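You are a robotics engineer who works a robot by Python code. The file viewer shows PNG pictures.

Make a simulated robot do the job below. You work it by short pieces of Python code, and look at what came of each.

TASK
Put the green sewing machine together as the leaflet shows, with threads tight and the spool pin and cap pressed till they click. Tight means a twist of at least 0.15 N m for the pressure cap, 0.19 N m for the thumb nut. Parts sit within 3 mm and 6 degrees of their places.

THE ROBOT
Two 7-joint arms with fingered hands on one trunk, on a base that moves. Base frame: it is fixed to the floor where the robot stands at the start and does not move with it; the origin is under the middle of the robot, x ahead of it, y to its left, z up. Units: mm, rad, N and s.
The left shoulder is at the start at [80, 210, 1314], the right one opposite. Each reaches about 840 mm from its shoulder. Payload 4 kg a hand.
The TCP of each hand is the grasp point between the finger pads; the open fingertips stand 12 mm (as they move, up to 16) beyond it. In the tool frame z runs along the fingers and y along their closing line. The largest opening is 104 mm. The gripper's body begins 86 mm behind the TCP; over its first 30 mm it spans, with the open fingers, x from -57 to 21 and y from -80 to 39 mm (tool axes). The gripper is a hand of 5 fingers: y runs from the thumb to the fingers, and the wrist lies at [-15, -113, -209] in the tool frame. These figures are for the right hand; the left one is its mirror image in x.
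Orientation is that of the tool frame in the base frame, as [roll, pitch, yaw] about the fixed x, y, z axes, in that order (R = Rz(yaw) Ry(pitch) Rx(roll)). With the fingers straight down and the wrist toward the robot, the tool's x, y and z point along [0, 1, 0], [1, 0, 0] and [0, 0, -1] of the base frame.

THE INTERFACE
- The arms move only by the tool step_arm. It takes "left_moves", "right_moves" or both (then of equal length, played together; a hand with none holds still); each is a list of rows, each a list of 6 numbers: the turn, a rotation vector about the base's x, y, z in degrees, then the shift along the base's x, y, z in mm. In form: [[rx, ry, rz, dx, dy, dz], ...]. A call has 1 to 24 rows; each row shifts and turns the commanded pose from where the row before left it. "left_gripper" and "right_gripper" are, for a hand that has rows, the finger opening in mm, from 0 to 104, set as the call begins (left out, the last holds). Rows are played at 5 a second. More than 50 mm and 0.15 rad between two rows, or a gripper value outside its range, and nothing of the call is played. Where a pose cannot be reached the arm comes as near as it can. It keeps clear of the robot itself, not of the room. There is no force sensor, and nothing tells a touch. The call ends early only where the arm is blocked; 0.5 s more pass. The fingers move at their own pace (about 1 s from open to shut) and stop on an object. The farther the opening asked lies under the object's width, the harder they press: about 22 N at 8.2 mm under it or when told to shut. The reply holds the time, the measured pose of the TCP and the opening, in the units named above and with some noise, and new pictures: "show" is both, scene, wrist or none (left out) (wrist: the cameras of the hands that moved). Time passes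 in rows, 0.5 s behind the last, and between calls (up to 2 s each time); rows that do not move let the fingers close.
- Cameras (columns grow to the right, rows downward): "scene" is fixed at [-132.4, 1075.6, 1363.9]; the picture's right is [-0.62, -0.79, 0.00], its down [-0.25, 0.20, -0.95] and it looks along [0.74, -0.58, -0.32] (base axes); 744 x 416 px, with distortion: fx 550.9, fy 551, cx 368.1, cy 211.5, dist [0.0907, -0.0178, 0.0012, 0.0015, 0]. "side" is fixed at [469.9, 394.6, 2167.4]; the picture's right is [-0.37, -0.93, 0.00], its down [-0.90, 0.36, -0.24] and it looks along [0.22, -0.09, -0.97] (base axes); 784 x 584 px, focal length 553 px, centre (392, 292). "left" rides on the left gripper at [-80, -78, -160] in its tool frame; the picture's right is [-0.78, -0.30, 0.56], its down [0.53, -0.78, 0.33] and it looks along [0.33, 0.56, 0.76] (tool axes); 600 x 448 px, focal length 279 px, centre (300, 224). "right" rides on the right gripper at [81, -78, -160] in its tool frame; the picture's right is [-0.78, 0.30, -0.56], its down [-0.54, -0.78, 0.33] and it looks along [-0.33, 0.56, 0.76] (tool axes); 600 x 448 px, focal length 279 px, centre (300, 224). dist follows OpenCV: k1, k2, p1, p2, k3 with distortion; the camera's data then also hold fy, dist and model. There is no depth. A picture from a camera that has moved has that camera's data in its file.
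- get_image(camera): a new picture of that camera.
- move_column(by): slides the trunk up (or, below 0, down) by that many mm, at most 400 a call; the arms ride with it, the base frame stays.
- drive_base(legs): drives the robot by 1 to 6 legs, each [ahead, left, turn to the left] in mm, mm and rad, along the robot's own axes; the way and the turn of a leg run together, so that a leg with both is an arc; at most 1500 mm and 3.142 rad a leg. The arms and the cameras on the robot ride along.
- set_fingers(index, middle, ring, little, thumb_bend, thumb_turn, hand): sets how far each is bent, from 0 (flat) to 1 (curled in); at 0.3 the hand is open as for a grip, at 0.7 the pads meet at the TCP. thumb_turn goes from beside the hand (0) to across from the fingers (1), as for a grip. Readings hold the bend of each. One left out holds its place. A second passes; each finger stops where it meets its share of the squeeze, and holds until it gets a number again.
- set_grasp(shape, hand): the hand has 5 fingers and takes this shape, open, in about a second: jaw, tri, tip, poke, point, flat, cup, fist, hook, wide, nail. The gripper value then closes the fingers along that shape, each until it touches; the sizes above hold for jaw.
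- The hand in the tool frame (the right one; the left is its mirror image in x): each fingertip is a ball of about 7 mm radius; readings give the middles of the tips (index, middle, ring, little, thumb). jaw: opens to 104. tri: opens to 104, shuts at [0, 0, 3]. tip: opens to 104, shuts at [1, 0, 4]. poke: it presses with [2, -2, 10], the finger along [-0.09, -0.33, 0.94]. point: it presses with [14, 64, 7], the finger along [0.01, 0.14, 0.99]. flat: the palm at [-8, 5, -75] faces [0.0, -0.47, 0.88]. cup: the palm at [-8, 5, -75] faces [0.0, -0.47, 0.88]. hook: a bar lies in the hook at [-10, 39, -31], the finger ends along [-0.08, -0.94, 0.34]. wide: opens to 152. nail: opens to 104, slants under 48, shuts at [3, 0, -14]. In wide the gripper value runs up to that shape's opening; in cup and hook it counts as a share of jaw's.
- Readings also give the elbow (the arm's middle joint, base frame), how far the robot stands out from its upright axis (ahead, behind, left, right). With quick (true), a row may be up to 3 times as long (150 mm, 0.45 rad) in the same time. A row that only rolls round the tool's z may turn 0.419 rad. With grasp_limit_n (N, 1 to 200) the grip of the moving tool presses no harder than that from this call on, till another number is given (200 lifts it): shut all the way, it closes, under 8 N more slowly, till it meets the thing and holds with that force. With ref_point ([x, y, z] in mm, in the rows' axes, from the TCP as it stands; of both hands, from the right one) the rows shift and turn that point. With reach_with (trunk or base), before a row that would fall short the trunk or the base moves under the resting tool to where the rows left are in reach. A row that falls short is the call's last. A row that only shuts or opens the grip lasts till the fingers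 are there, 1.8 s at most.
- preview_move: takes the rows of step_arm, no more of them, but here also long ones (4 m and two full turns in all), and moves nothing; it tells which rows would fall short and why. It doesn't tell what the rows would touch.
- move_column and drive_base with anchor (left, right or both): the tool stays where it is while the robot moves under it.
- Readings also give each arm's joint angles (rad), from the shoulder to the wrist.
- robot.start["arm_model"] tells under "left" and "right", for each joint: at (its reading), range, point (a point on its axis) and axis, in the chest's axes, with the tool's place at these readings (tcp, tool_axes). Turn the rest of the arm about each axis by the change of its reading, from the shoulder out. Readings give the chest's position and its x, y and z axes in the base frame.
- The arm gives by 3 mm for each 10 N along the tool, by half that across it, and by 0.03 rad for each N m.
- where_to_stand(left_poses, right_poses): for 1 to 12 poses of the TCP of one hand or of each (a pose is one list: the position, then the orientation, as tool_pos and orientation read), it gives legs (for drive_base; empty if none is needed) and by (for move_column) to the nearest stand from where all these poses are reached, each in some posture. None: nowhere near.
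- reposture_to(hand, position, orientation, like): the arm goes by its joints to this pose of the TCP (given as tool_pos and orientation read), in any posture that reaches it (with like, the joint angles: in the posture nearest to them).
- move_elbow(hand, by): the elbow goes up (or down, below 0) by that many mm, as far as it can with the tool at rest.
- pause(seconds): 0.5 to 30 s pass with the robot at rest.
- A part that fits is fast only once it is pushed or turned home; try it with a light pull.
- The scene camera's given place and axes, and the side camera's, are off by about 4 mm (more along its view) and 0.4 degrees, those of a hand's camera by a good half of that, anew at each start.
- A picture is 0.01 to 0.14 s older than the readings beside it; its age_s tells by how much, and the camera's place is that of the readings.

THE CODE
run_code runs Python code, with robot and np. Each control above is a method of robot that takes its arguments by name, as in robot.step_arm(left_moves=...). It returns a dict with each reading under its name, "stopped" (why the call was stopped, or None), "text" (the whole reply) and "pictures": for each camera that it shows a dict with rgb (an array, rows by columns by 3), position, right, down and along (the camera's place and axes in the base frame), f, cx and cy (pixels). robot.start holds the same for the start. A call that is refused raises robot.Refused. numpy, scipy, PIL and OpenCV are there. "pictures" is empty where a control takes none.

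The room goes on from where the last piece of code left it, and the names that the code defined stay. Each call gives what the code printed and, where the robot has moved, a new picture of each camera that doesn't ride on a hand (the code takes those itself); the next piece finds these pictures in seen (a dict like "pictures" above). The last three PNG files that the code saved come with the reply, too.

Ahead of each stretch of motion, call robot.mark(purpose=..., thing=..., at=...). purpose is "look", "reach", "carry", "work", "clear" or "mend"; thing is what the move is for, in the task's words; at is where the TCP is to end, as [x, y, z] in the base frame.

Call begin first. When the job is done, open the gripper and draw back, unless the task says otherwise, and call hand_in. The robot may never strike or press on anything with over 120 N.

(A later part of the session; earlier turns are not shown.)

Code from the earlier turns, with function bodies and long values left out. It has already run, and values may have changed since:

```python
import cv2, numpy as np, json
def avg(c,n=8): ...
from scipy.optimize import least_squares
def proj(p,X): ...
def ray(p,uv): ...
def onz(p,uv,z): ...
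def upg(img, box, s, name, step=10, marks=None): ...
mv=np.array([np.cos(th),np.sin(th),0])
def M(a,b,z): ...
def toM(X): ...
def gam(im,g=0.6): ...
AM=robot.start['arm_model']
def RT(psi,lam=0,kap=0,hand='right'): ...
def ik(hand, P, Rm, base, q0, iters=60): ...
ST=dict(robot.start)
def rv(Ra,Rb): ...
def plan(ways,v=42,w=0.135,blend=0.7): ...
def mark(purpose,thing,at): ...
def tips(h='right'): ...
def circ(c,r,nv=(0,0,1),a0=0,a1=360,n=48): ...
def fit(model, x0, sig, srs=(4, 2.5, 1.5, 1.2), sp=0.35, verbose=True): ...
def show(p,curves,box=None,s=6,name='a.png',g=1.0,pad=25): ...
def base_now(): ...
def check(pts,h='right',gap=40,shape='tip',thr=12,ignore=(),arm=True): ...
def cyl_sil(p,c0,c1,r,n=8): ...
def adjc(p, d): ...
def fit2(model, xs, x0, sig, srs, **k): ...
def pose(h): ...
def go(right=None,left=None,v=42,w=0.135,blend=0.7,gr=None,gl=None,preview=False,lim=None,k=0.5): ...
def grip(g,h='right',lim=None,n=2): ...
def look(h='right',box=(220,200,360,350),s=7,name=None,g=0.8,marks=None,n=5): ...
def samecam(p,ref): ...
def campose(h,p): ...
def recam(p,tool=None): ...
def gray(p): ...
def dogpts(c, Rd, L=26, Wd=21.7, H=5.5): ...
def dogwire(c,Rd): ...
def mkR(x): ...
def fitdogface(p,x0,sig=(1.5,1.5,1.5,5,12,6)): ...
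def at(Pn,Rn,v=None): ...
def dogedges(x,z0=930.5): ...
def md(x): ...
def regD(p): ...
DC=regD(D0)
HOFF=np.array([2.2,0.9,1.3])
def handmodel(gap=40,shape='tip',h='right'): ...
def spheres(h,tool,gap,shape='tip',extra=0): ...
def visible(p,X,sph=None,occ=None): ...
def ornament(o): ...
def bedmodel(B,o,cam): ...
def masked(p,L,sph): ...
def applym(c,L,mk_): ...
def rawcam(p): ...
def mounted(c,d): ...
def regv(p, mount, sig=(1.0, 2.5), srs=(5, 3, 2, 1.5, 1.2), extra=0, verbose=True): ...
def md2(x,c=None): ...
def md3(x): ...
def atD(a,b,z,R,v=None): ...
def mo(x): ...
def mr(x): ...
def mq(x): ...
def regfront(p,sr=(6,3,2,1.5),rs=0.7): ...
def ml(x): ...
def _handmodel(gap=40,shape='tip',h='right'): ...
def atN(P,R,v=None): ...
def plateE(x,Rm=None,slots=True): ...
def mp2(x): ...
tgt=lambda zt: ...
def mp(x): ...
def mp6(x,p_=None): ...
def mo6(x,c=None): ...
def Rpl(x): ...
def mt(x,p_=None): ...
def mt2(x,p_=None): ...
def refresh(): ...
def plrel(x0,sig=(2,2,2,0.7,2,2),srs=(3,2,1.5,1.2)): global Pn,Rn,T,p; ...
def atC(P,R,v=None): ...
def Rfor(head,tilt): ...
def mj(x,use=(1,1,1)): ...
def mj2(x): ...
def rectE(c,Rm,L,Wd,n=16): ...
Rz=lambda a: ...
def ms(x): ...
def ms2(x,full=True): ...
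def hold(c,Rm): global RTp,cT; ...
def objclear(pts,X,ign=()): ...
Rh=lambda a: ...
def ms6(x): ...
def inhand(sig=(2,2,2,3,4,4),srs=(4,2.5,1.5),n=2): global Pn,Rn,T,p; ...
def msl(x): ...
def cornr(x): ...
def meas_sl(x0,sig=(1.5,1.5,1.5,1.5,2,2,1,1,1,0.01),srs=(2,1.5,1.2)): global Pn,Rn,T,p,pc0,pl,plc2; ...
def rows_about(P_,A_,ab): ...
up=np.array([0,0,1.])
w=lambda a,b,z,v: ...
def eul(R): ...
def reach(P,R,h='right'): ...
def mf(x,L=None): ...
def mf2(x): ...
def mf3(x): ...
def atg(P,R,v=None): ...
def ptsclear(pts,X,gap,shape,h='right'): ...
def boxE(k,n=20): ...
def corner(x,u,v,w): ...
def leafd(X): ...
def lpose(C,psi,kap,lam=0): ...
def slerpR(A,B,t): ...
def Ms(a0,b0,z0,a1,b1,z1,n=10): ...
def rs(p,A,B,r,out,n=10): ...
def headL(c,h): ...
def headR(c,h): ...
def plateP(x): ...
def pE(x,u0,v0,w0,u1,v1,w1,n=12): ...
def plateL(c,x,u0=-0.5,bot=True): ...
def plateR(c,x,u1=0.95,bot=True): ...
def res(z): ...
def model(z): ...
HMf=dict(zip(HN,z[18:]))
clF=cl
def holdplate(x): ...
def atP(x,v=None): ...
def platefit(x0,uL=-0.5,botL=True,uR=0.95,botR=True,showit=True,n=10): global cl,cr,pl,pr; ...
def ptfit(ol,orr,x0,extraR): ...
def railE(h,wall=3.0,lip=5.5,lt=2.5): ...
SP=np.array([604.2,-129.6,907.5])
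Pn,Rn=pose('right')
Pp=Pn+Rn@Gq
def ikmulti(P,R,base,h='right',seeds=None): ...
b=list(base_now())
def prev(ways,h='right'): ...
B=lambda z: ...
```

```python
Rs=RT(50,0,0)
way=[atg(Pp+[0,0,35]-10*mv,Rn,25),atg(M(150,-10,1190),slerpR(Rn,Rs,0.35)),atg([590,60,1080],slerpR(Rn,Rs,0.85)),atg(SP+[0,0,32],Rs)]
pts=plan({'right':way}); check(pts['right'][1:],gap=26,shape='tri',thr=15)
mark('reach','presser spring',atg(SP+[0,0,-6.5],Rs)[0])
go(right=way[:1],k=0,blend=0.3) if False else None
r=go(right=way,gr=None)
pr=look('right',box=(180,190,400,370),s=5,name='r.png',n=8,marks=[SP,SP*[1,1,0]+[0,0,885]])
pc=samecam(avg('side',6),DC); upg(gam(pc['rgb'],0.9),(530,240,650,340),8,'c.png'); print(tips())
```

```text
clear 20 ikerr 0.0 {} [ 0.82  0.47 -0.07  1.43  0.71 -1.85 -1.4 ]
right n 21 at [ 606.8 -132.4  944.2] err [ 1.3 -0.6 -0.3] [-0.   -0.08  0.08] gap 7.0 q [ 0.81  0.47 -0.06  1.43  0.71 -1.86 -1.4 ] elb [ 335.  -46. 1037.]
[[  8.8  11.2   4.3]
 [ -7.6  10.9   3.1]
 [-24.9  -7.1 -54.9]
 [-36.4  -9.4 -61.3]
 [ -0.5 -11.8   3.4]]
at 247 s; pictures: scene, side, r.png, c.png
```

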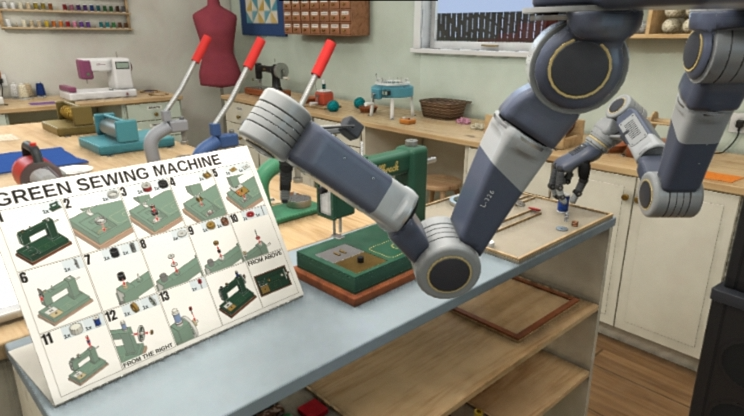

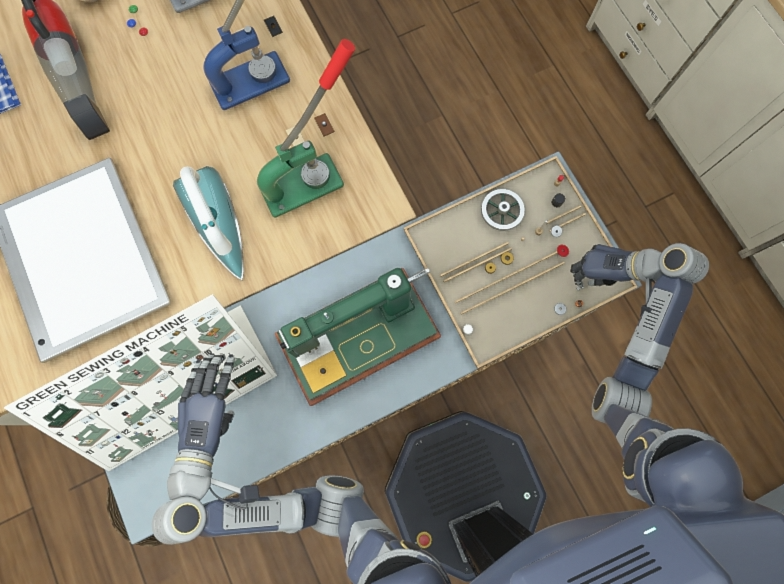

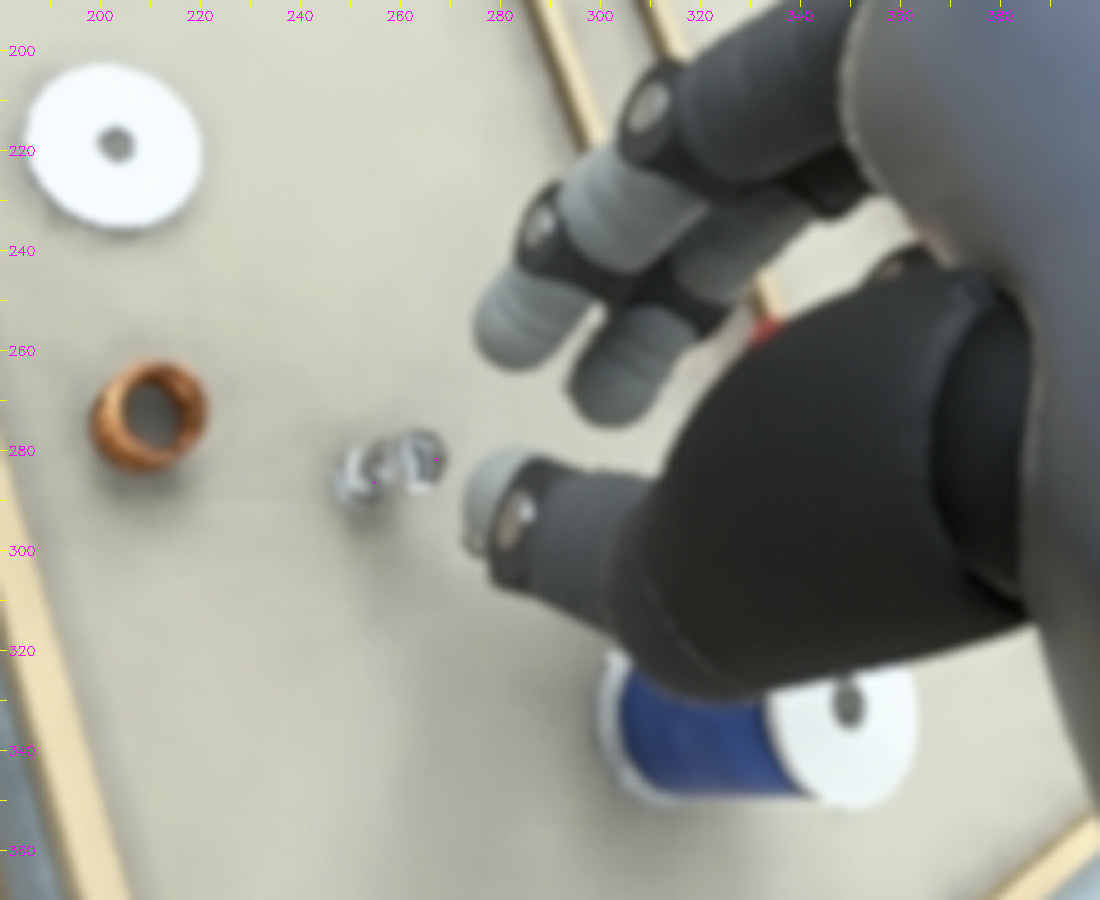

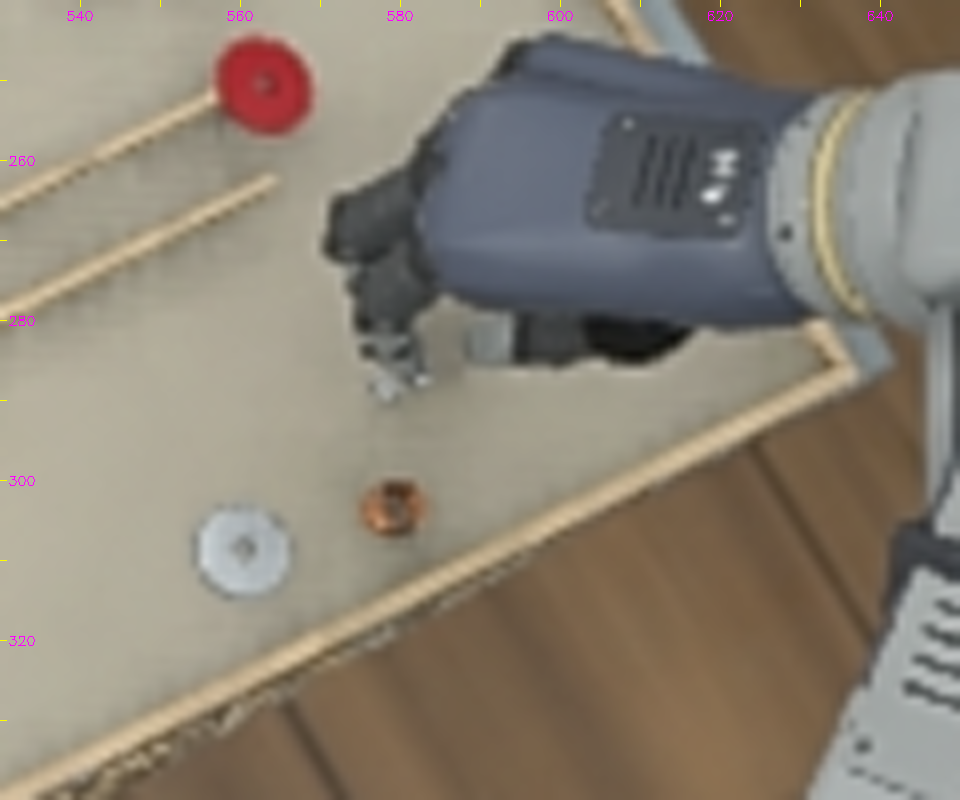

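```python
pr=look('right',n=16)
OB={'disc2':(574.2,-67.9,887.5),'tspring':(569.5,-112.6,895.8),'spool':(649.5,-185.5,933.7),'nut':(725.1,46.5,894.3),'collar':(732.7,-1.3,893),'cap':(612,156,896.5),'spring':SP,'hub':(850.4,-41.3,911.7)}
upg(gam(pr['rgb'],0.9),(0,0,600,448),2,'r.png',marks=proj(pr,list(OB.values())))
print({k:proj(pr,v)[0].round(1).tolist() for k,v in OB.items()})
upg(gam(pr['rgb'],1.0),(235,265,285,305),20,'a.png',marks=proj(pr,[SP,SP*[1,1,0]+[0,0,885]]));
```

```text
{'disc2': [206.2, 220.2], 'tspring': [215.1, 272.3], 'spool': [351.0, 334.4], 'nut': [311.6, 121.0], 'collar': [326.8, 156.6], 'cap': [202.1, 15.3], 'spring': [267.1, 281.8], 'hub': [405.5, 180.4]}
at 247 s; pictures: r.png, a.png
```

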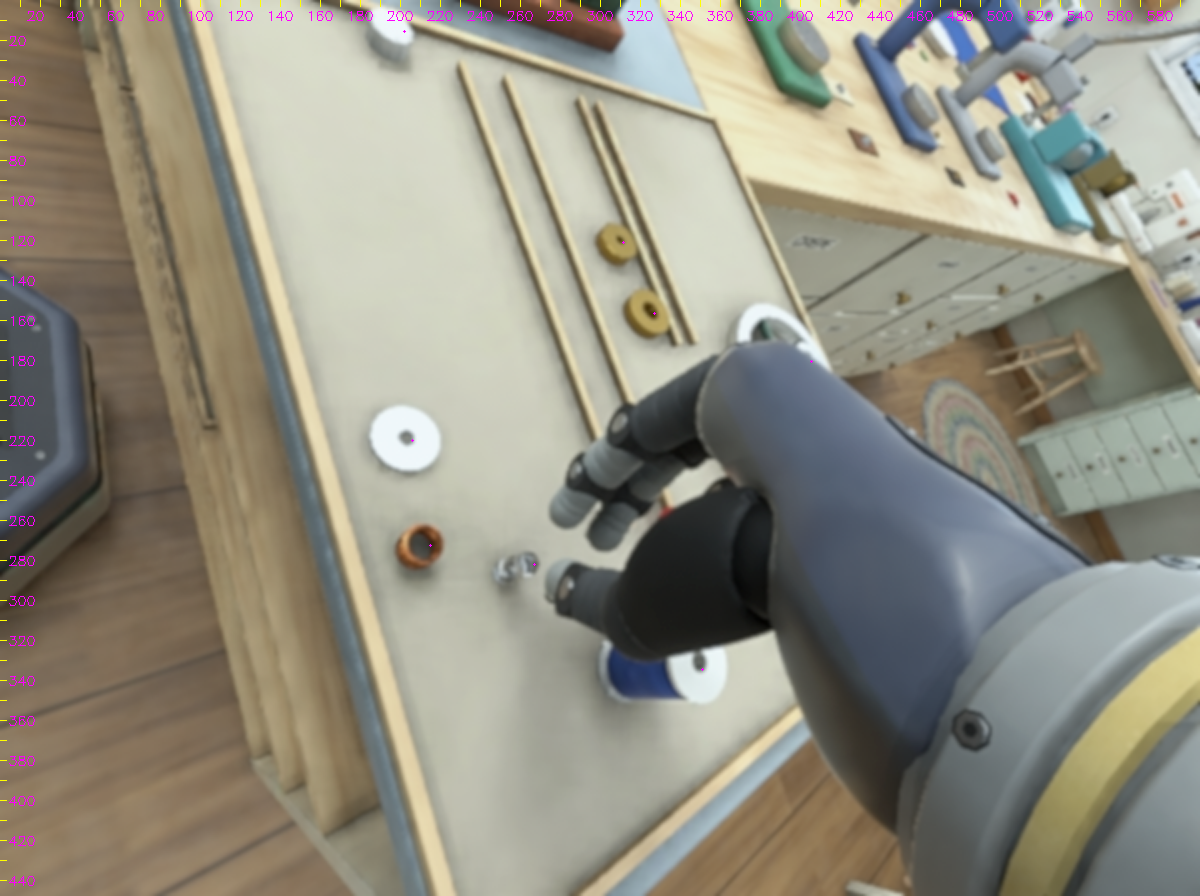

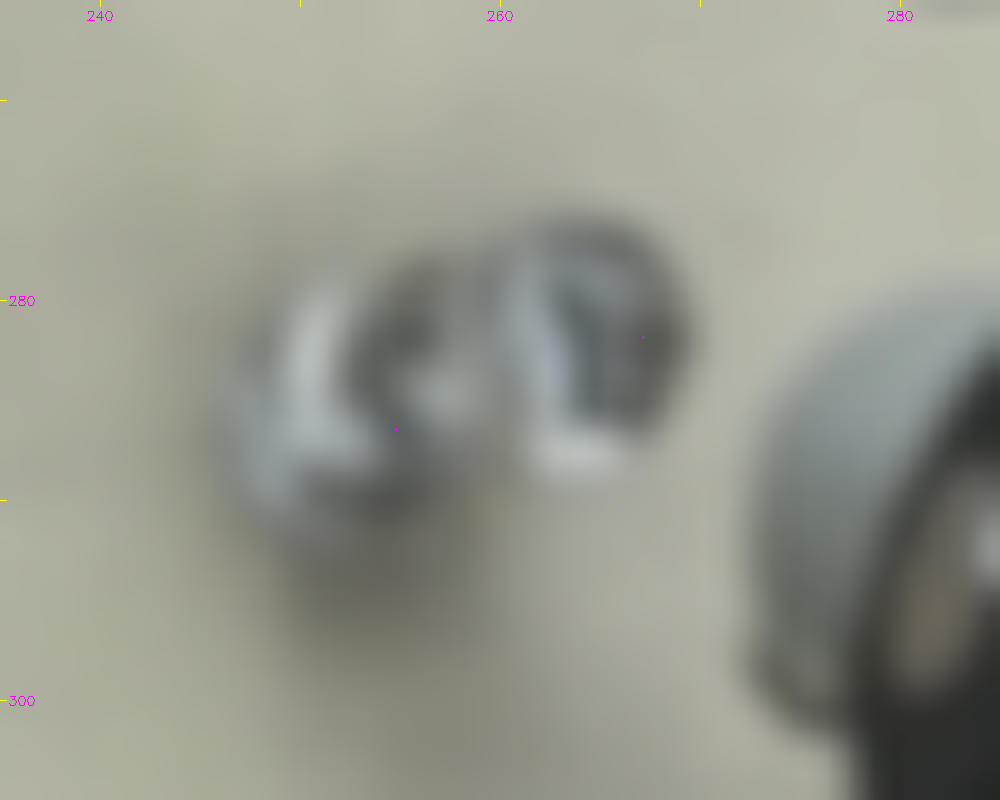

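```python
def regshift(p,pairs,sig=(4,4,3)):
    f=lambda d:np.r_[np.concatenate([proj(p,np.array(X)+d)[0]-uv for X,uv in pairs])/0.7,d/np.array(sig)]
    o=least_squares(f,np.zeros(3)); sd=np.sqrt(np.diag(np.linalg.inv(o.jac.T@o.jac))); print('shift',o.x.round(1),'sd',sd.round(1),(o.fun[:-3]*0.7).round(1)); return o.x
d=regshift(pr,[(OB['disc2'],(203.3,218.8)),(OB['tspring'],(211.5,272)),(OB['spool'],(349.6,331)),(OB['nut'],(310,120)),(OB['collar'],(325,154.6)),(SP,(264,282.3))])
for zt in (905,907.5,910): print(zt,onz(pr,(264,282.3),zt).round(1),onz(pr,(252.3,286.7),zt-22.5).round(1))
Pn,Rn=pose('right'); T=Pn+(tips()+HOFF)@Rn.T; print(T.round(1))
pc=samecam(avg('side',10),DC)
show(pc,[circ(t,7.3,n=16) for t in T[[0,1,4]]]+[circ(SP,5,n=12),circ(SP-[0,0,22],5,n=12)],box=(560,260,610,312),s=18,name='c.png');
```

```text
shift [-2.1  1.4  0. ] sd [0.4 0.3 0.7] [ 0.  -0.   0.5 -1.  -1.   2.4 -0.  -0.3  0.2  0.8  0.4 -1.7]
905 [ 602.8 -129.2  905. ] [ 603.1 -129.2  882.5]
907.5 [ 601.4 -129.4  907.5] [ 601.9 -129.3  885. ]
910 [ 600.  -129.5  910. ] [ 600.7 -129.4  887.5]
[[ 605.5 -115.8  938.8]
 [ 617.8 -126.5  940. ]
 [ 619.5 -151.4  998. ]
 [ 626.8 -160.6 1004.4]
 [ 597.8 -139.4  939.7]]
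at 247 s; pictures: c.png
```

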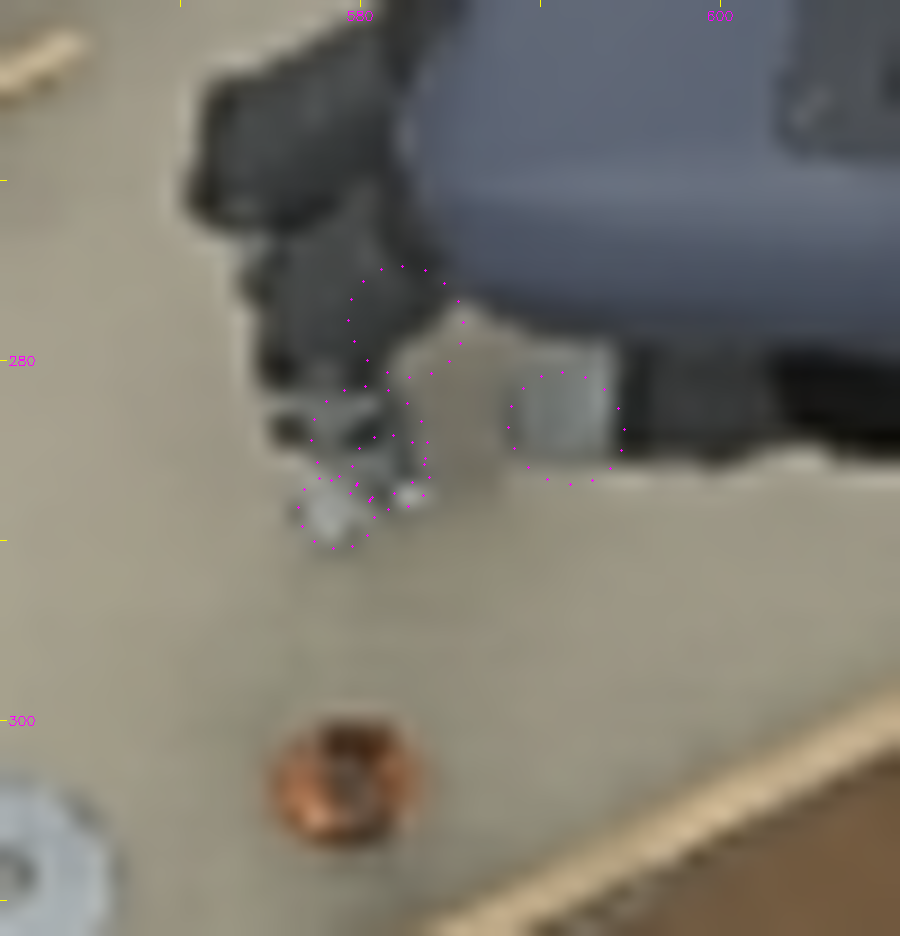

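```python
Gs=np.array([2.4,2.2,5.0])
def ats(P,R,v=None,Gx=None):
    t=(np.array(P,float)-R@(Gs if Gx is None else Gx),R); return t if v is None else t+(v,)
SPa=np.array([601.7,-129.3,907.5])
go(right=[ats(SPa+[0,0,20],Rs,6),ats(SPa+[0,0,-6.5],Rs,10)],gr=25,lim=5,k=0.3)
pr=look('right',n=10); Pn,Rn=pose('right'); T=Pn+(tips()+HOFF)@Rn.T; print(T.round(1))
show(pr,[circ(SPa,5,n=16),circ(SPa-[0,0,22.5],5,n=16)]+[circ(t,7.3,nv=t-pr['position'],n=20) for t in T[[0,1,4]]],box=(245,225,335,325),s=10,name='r.png');
pc=samecam(avg('side',10),DC); upg(pc['rgb'],(555,260,610,312),16,'c.png');
```

```text
right n 7 at [ 601.9 -132.7  905.2] err [-0.2 -0.2 -0.8] [0.03 0.06 0.03] gap 21.6 q [ 0.82  0.42 -0.06  1.36  0.69 -1.77 -1.48] elb [ 325.  -34. 1032.]
[[ 606.2 -110.4  900.5]
 [ 619.9 -121.   900.5]
 [ 615.5 -151.9  959.3]
 [ 622.8 -161.1  965.7]
 [ 587.9 -146.2  901.1]]
at 249 s; pictures: scene, side, r.png, c.png
```

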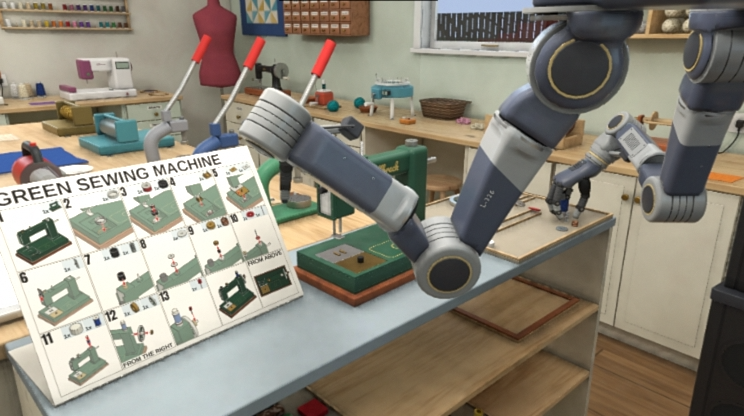

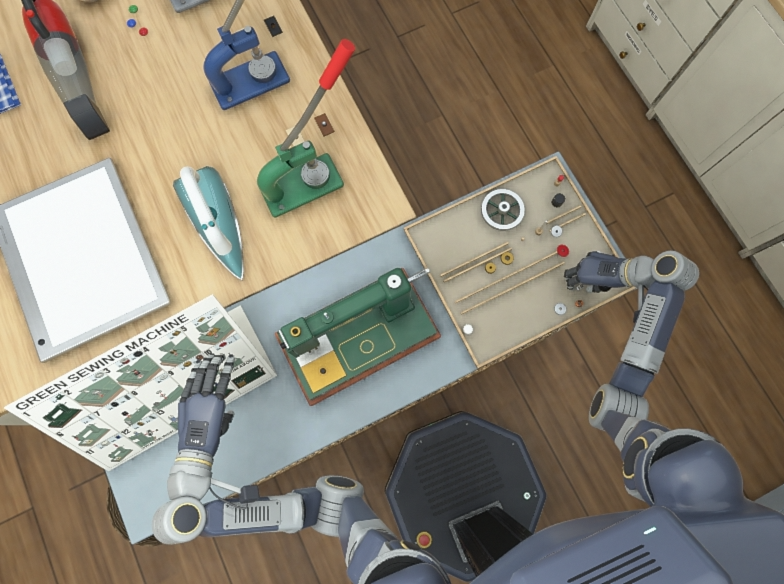

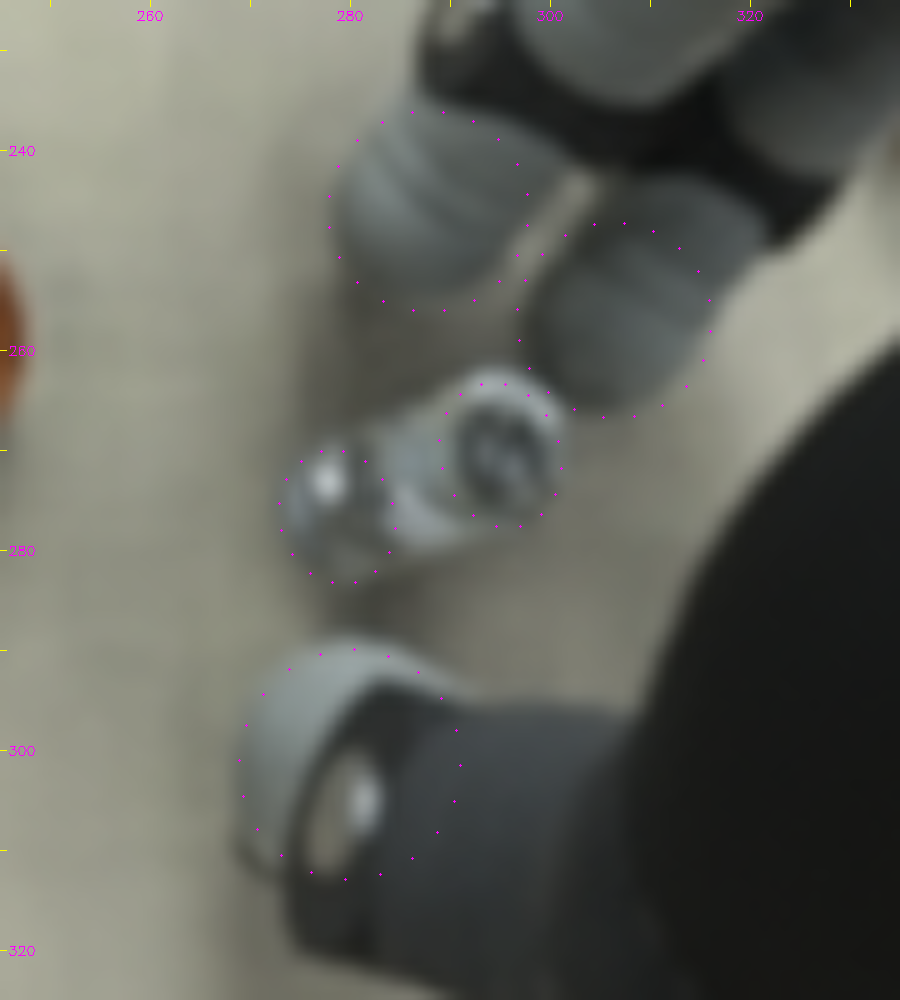

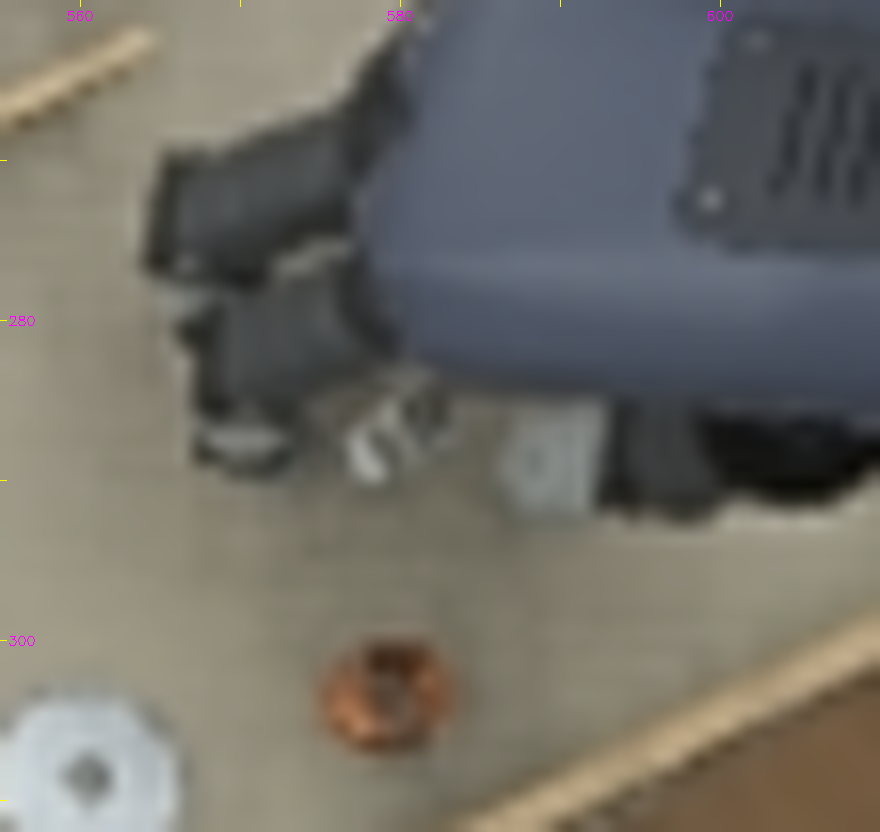

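```python
r=grip(0,lim=5,n=3); print(tips())
pr=look('right',n=10); Pn,Rn=pose('right'); T=Pn+(tips()+HOFF)@Rn.T
show(pr,[circ(SPa,5,n=16),circ(SPa-[0,0,22.5],5,n=16)],box=(245,225,335,325),s=10,name='r.png');
pc=samecam(avg('side',10),DC); upg(pc['rgb'],(555,260,610,312),16,'c.png');
```

```text
gap 0.0 tips [9.1, 8.2, 4.1] [-0.4, -6.9, 3.0] dev [-0.6 -0.7 -0.3]
[[  9.1   8.2   4.1]
 [ -8.5   7.5   3.9]
 [-25.5  -7.2 -61.4]
 [-36.2  -8.3 -67.6]
 [ -0.4  -6.9   3. ]]
at 251 s; pictures: scene, side, r.png, c.png
```

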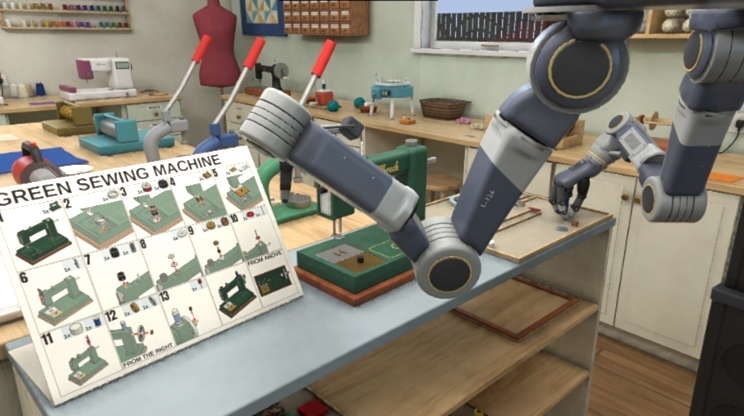

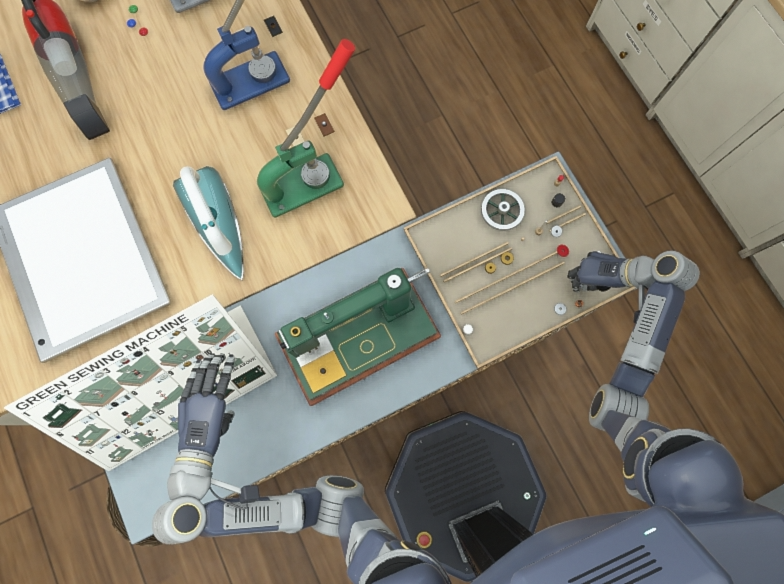

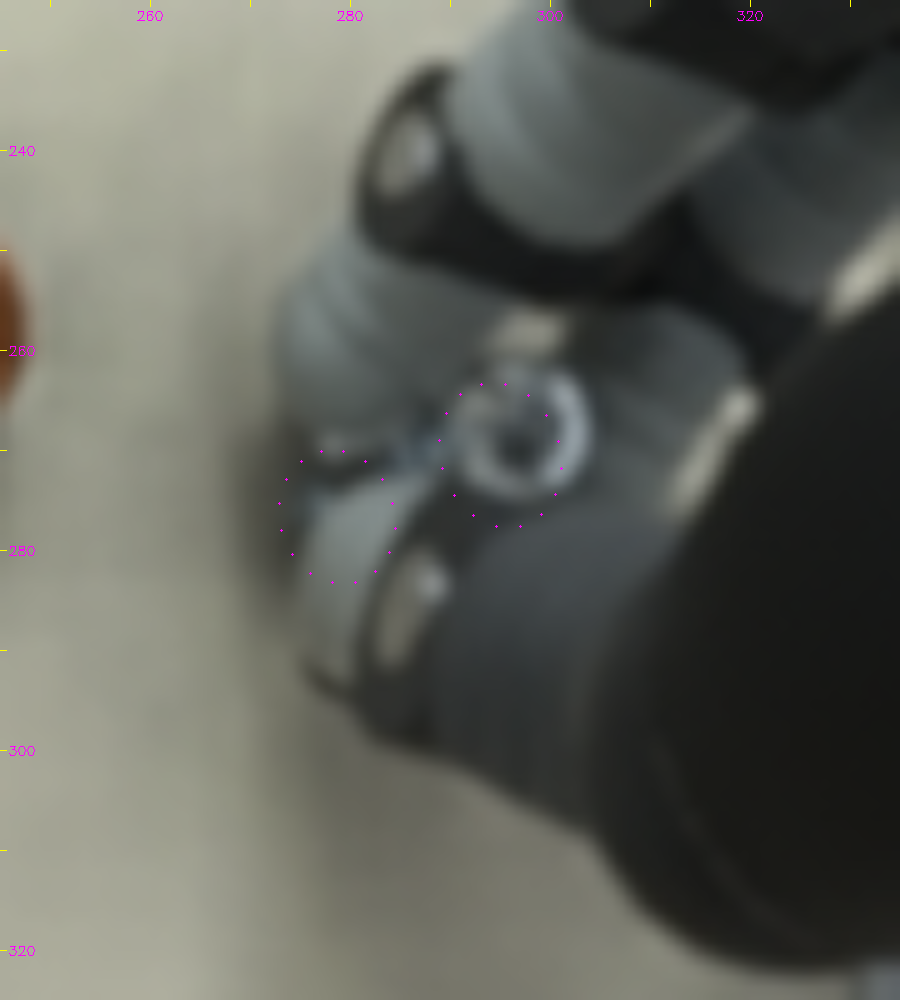

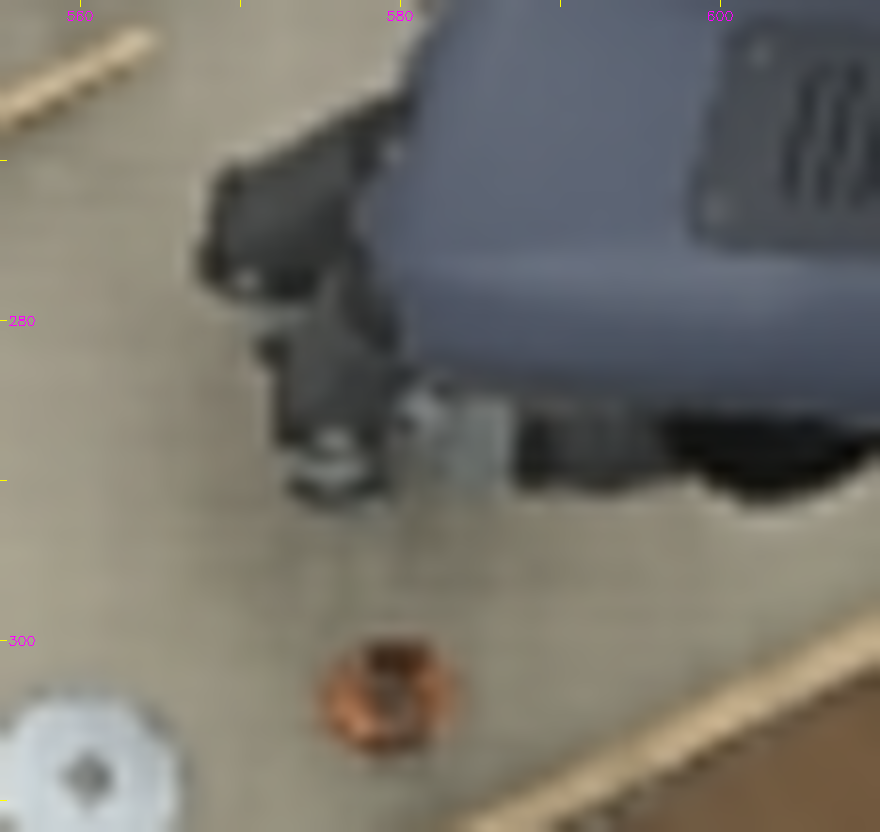

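```python
Rb=RT(58,0,0)
way=[ats(SPa+[0,0,35],Rs,18),ats([600,20,1080],Rs),ats(M(220,40,1185),Rb),ats(M(90,95,1190),Rb),ats(B(1176),Rb,20)]
pts=plan({'right':way}); check(pts['right'][1:],gap=4,shape='tri',thr=25)
mark('carry','presser spring',ats(B(1142),Rb)[0])
go(right=way,k=0.5); print(tips())
pr=look('right',n=14); pl=look('left',n=14)
upg(gam(pr['rgb'],0.7),(215,225,335,335),9,'r.png',marks=proj(pr,[B(1133.3)]))
upg(gam(pl['rgb'],0.7),(355,85,445,180),11,'l.png');
```

```text
clear 21 ikerr 0.0 {'index/pspring': (np.float64(8.2), 0), 'thumb/pspring': (np.float64(8.8), 0), 'others/pspring': (np.float64(9.0), 0)} [-0.49  1.37 -0.6   0.81  0.7  -1.4  -0.03]
right n 22 at [ 697.7  501.7 1182.1] err [-0.7  0.5  1.1] [-0.05  0.03  0.08] gap 0.0 q [-0.44  1.42 -0.78  0.83  0.85 -1.36  0.03] elb [ 526.  159. 1255.]
[[  7.7   4.2   3.5]
 [ -9.    6.8   3.1]
 [-25.   -4.9 -63.8]
 [-35.1  -6.1 -69.8]
 [  0.4  -0.4   0.9]]
at 256 s; pictures: scene, side, r.png, l.png
```

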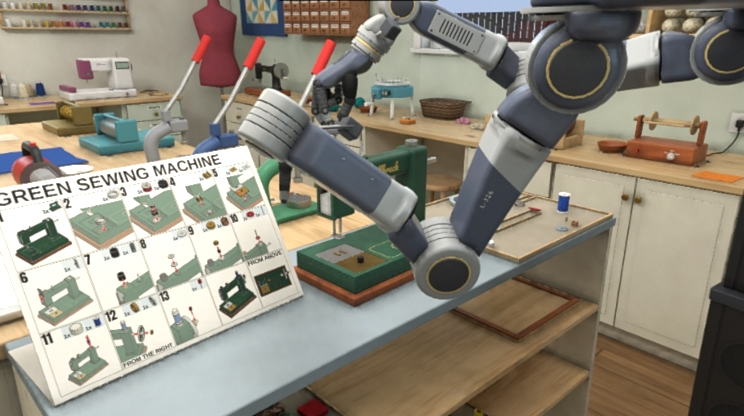

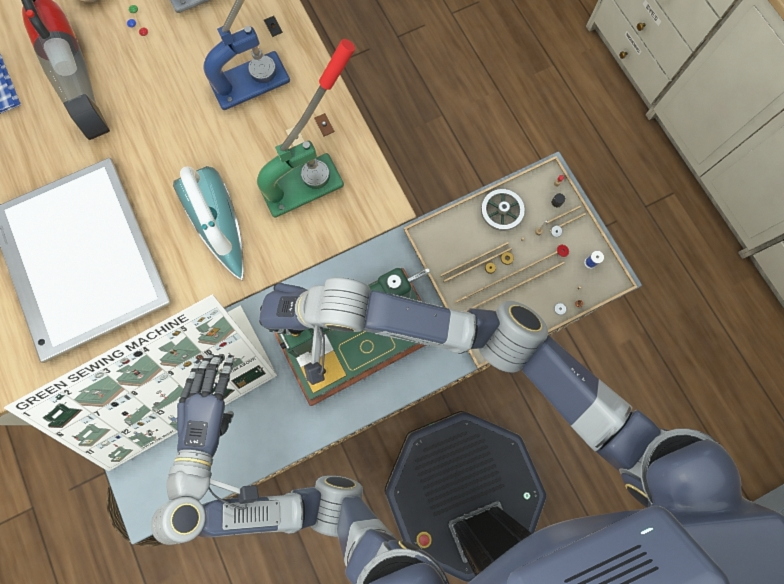

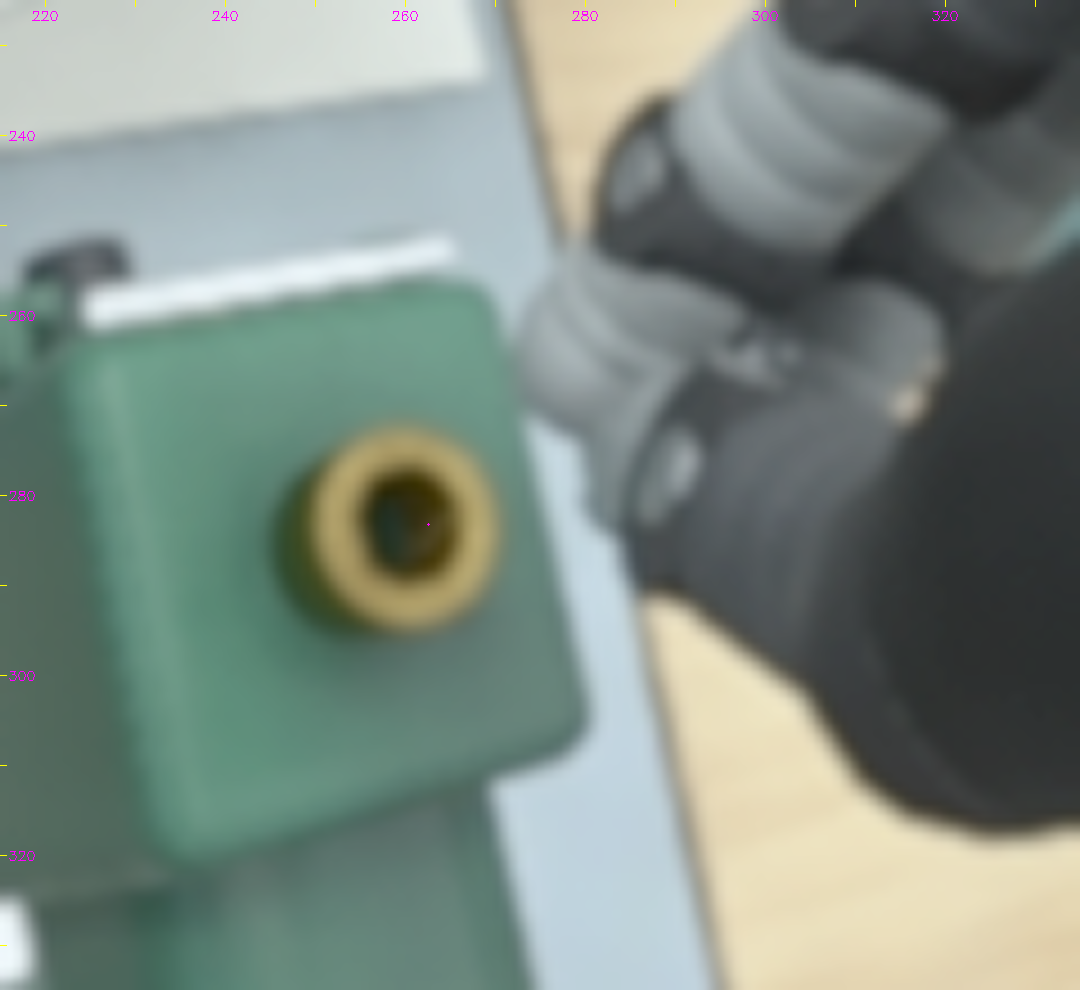

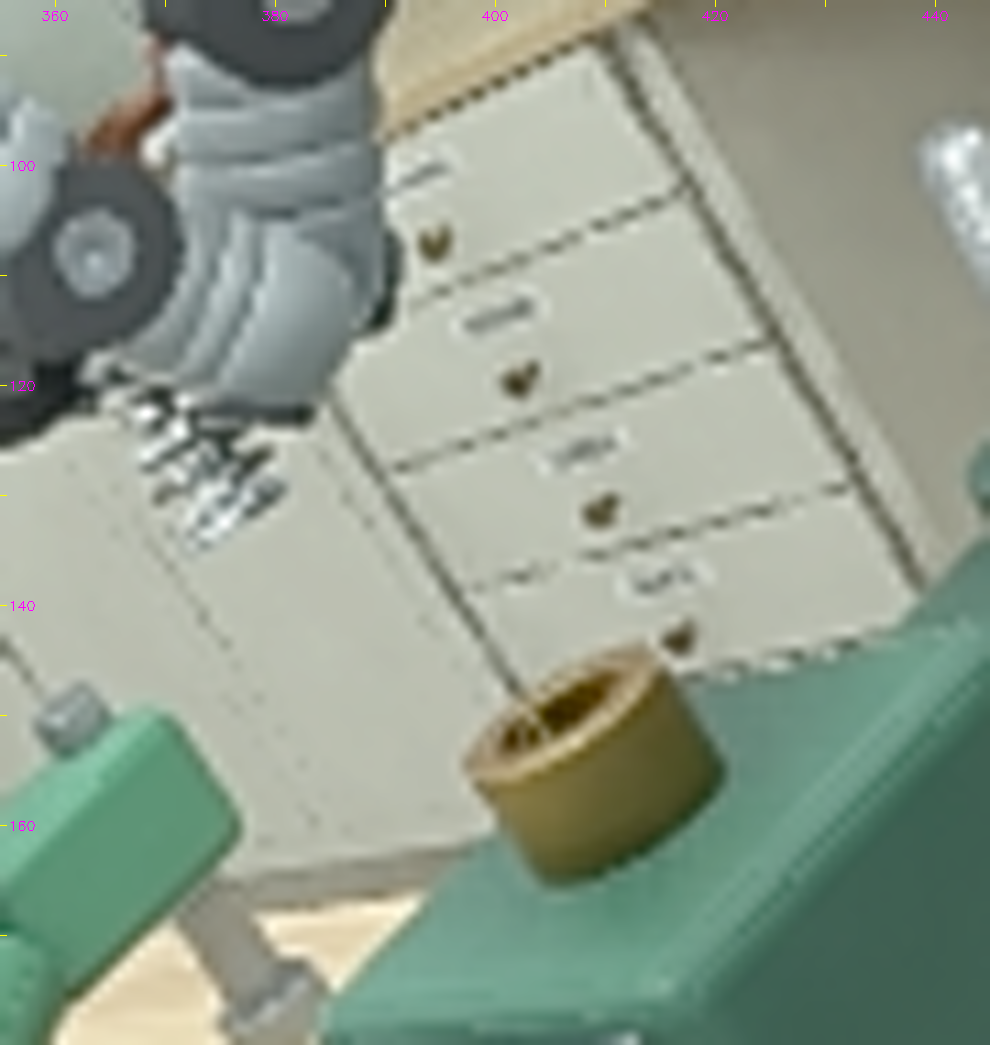

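```python
def regL(pl,extra=None,verbose=True):
    cl0=samecam(pl,clF)
    def m(z):
        c=adjc(cl0,z); E=headL(c,HMf); return [(c,e) for e in (E if extra is None else [E[i] for i in extra])]
    z=fit2(m,np.zeros(6),np.zeros(6),[.5,.5,.5,1.5,1.5,1.5],(2,1.5,1.2))
    if verbose: print('L',z.round(1),fit2.info)
    return adjc(cl0,z)
cl=regL(pl)
Pn,Rn=pose('right')
# bushing in the right camera's (EST) frame
xb=fit(lambda x:[(pr,circ([x[0],x[1],1133.3],x[2],n=28)),(pr,circ([x[0],x[1],1133.3],x[3],n=16))],[*onz(pr,(260.3,283.5),1133.3)[:2],9,5.2],[2,2,1,1],srs=(2,1.5,1.2))
print('bush EST',toM([xb[0],xb[1],1133.3]), 'tool',Rn.T@(np.r_[xb[:2],1133.3]-Pn))
T=Pn+(tips()+HOFF)@Rn.T
def onplane(p,uv,X0,nv):
    d=ray(p,uv); return p['position']+d*((X0-p['position'])@nv)/(d@nv)
dE=np.r_[xb[:2],1133.3]-B(1133.3)   # EST frame minus machine frame
for uv in((377,132),(369.5,121.5)):
    X=onplane(cl,uv,Pn-dE+1.55*Rn[:,0],Rn[:,0]); print(toM(X).round(1),(Rn.T@(X+dE-Pn)).round(1))
X=onplane(cl,(377,132),Pn-dE+1.55*Rn[:,0],Rn[:,0])
show(cl,[circ(t-dE,7.3,nv=t-cl['position'],n=20) for t in T[[0,1,4]]]+[circ(X,4.6,n=14)]+cyl_sil(cl,X,X+22*up,4.6,10),box=(350,95,400,145),s=20,name='l.png',g=0.8)
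show(pr,[circ(X+dE+22.5*up,4.8,n=14),circ(X+dE,4.8,n=14)]+[circ(t,7.3,nv=t-pr['position'],n=20) for t in T[[0,1,4]]],box=(265,235,325,295),s=16,name='r.png',g=0.8);
```

```text
L [-0.1 -0.1 -0.2 -0.7 -0.3  0.4] (106, 0.12)
fit [695.59 504.36   8.93   5.13] sd [0.07 0.07 0.06 0.08] n 44 med 0.1
bush EST [  52.758  102.503 1133.3  ] tool [ 3.598  1.221 48.236]
[  44.5  113.8 1163. ] [ 1.5 13.7 18.5]
[  44.2  114.1 1175.1] [ 1.5 14.1  6.4]
at 256 s; pictures: l.png, r.png
```

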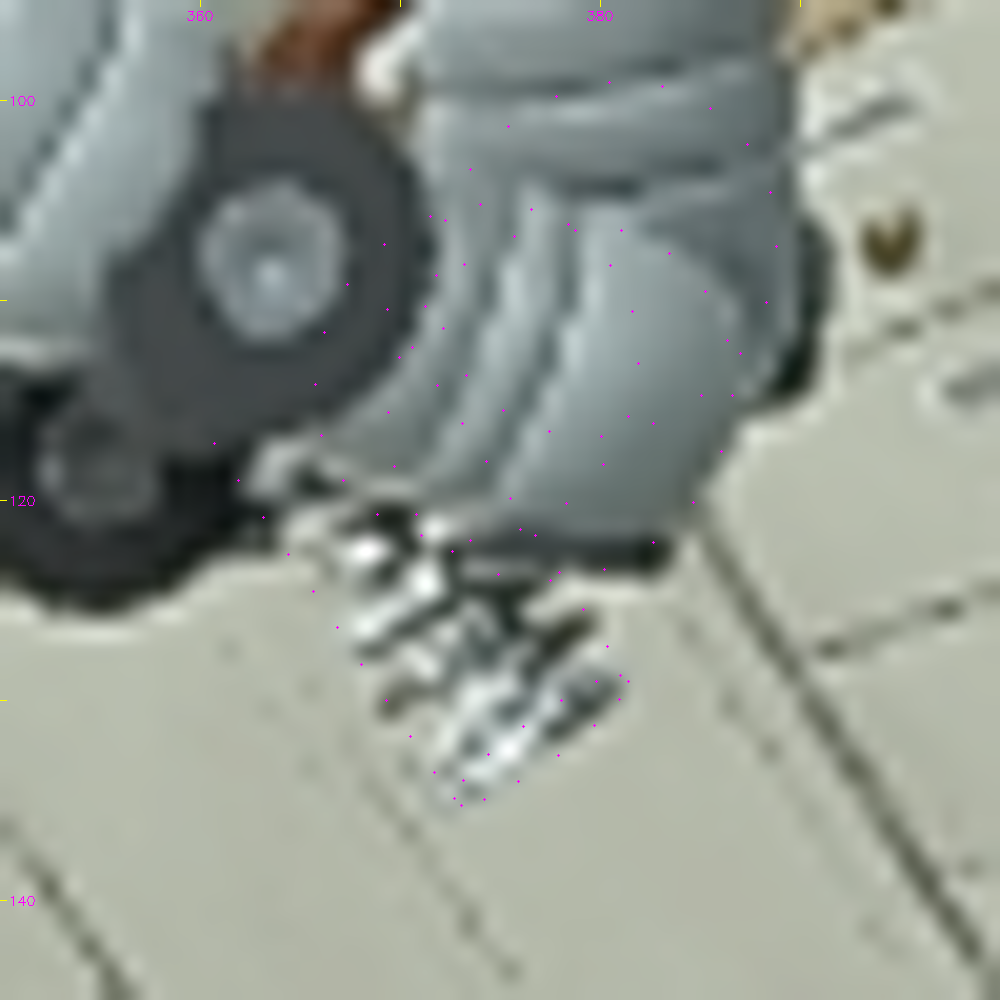

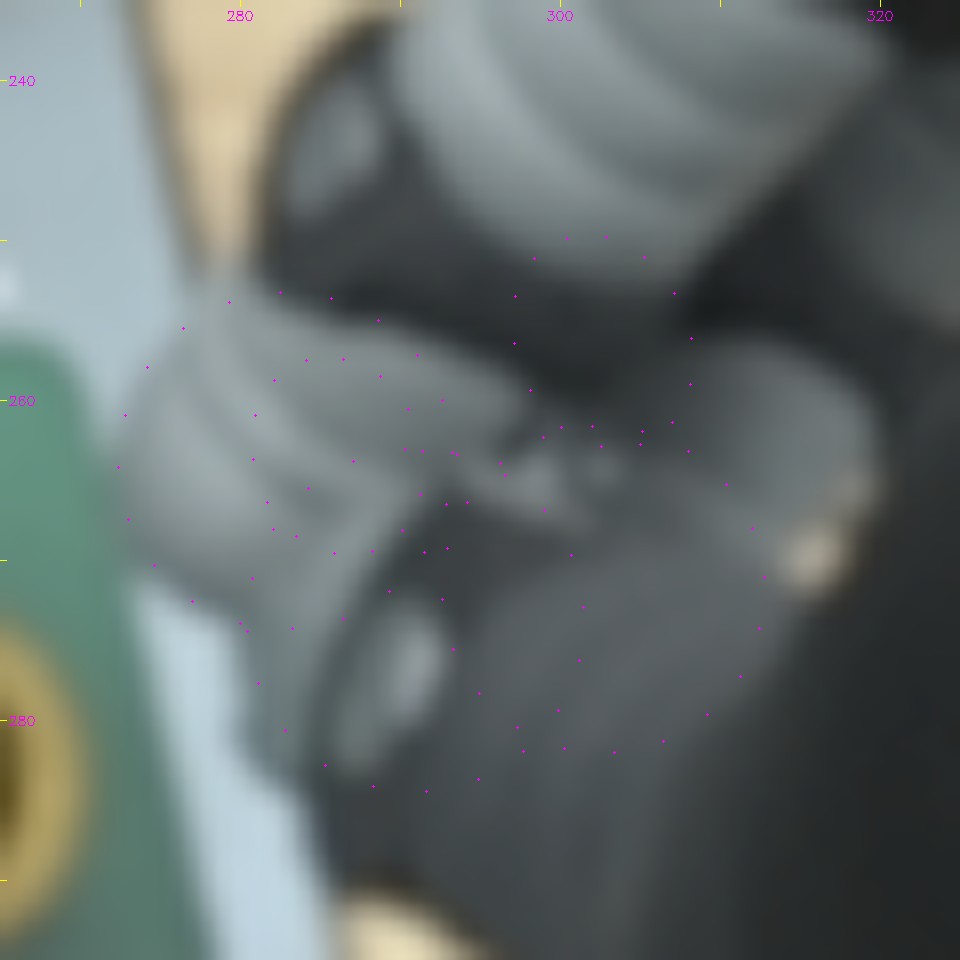

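```python
BE=np.r_[xb[:2],1133.3]; Gsp=np.array([1.55,13.6,19.0])
way=[ats(BE+[0,0,14],Rn,14,Gsp),ats(BE+[0,0,4.5],Rn,8,Gsp)]
mark('carry','presser spring',ats(BE+[0,0,-6],Rn,None,Gsp)[0])
go(right=way,k=0.3,blend=0.4,lim=2.5); print(tips()); print(ST['right_finger_bends'] if 'right_finger_bends' in ST else [k for k in ST if 'right' in k])
pr=look('right',n=14); pl=look('left',n=16); cl=regL(pl,[0,1,3,4,5,7,8,9,10,11,12])
Pn,Rn=pose('right'); T=Pn+(tips()+HOFF)@Rn.T; X=Pn+Rn@Gsp-dE
show(cl,[circ(B(1133.3),5.1,n=20)]+[circ(X,4.6,n=14)]+cyl_sil(cl,X,X+22*up,4.6,10),box=(375,112,430,170),s=18,name='l.png',g=0.8)
show(pr,[circ(BE,8.93,n=30)],box=(250,235,325,305),s=14,name='r.png',g=0.7);
```

```text
right n 4 at [ 690.8  491.9 1157.1] err [ 1.1 -0.1  0.3] [-0.04  0.01  0.03] gap 0.0 q [-0.4   1.34 -0.79  0.93  0.82 -1.35  0.06] elb [ 529.  141. 1234.]
[[  7.7   4.2   3.5]
 [ -9.4   8.5   3.5]
 [-25.5  -6.2 -61. ]
 [-36.7  -7.  -67. ]
 [  0.4  -2.2   1.3]]
['right_tool_pos', 'right_orientation', 'right_finger_gap', 'right_shape', 'right_bend', 'right_fingertips', 'right_joint angles', 'right_elbow', "right joints allow a turn about the tool's z of"]
L [ 0.  -0.3 -0.2 -0.2 -0.3  0.2] (94, 0.1)
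at 258 s; pictures: scene, side, l.png, r.png
```

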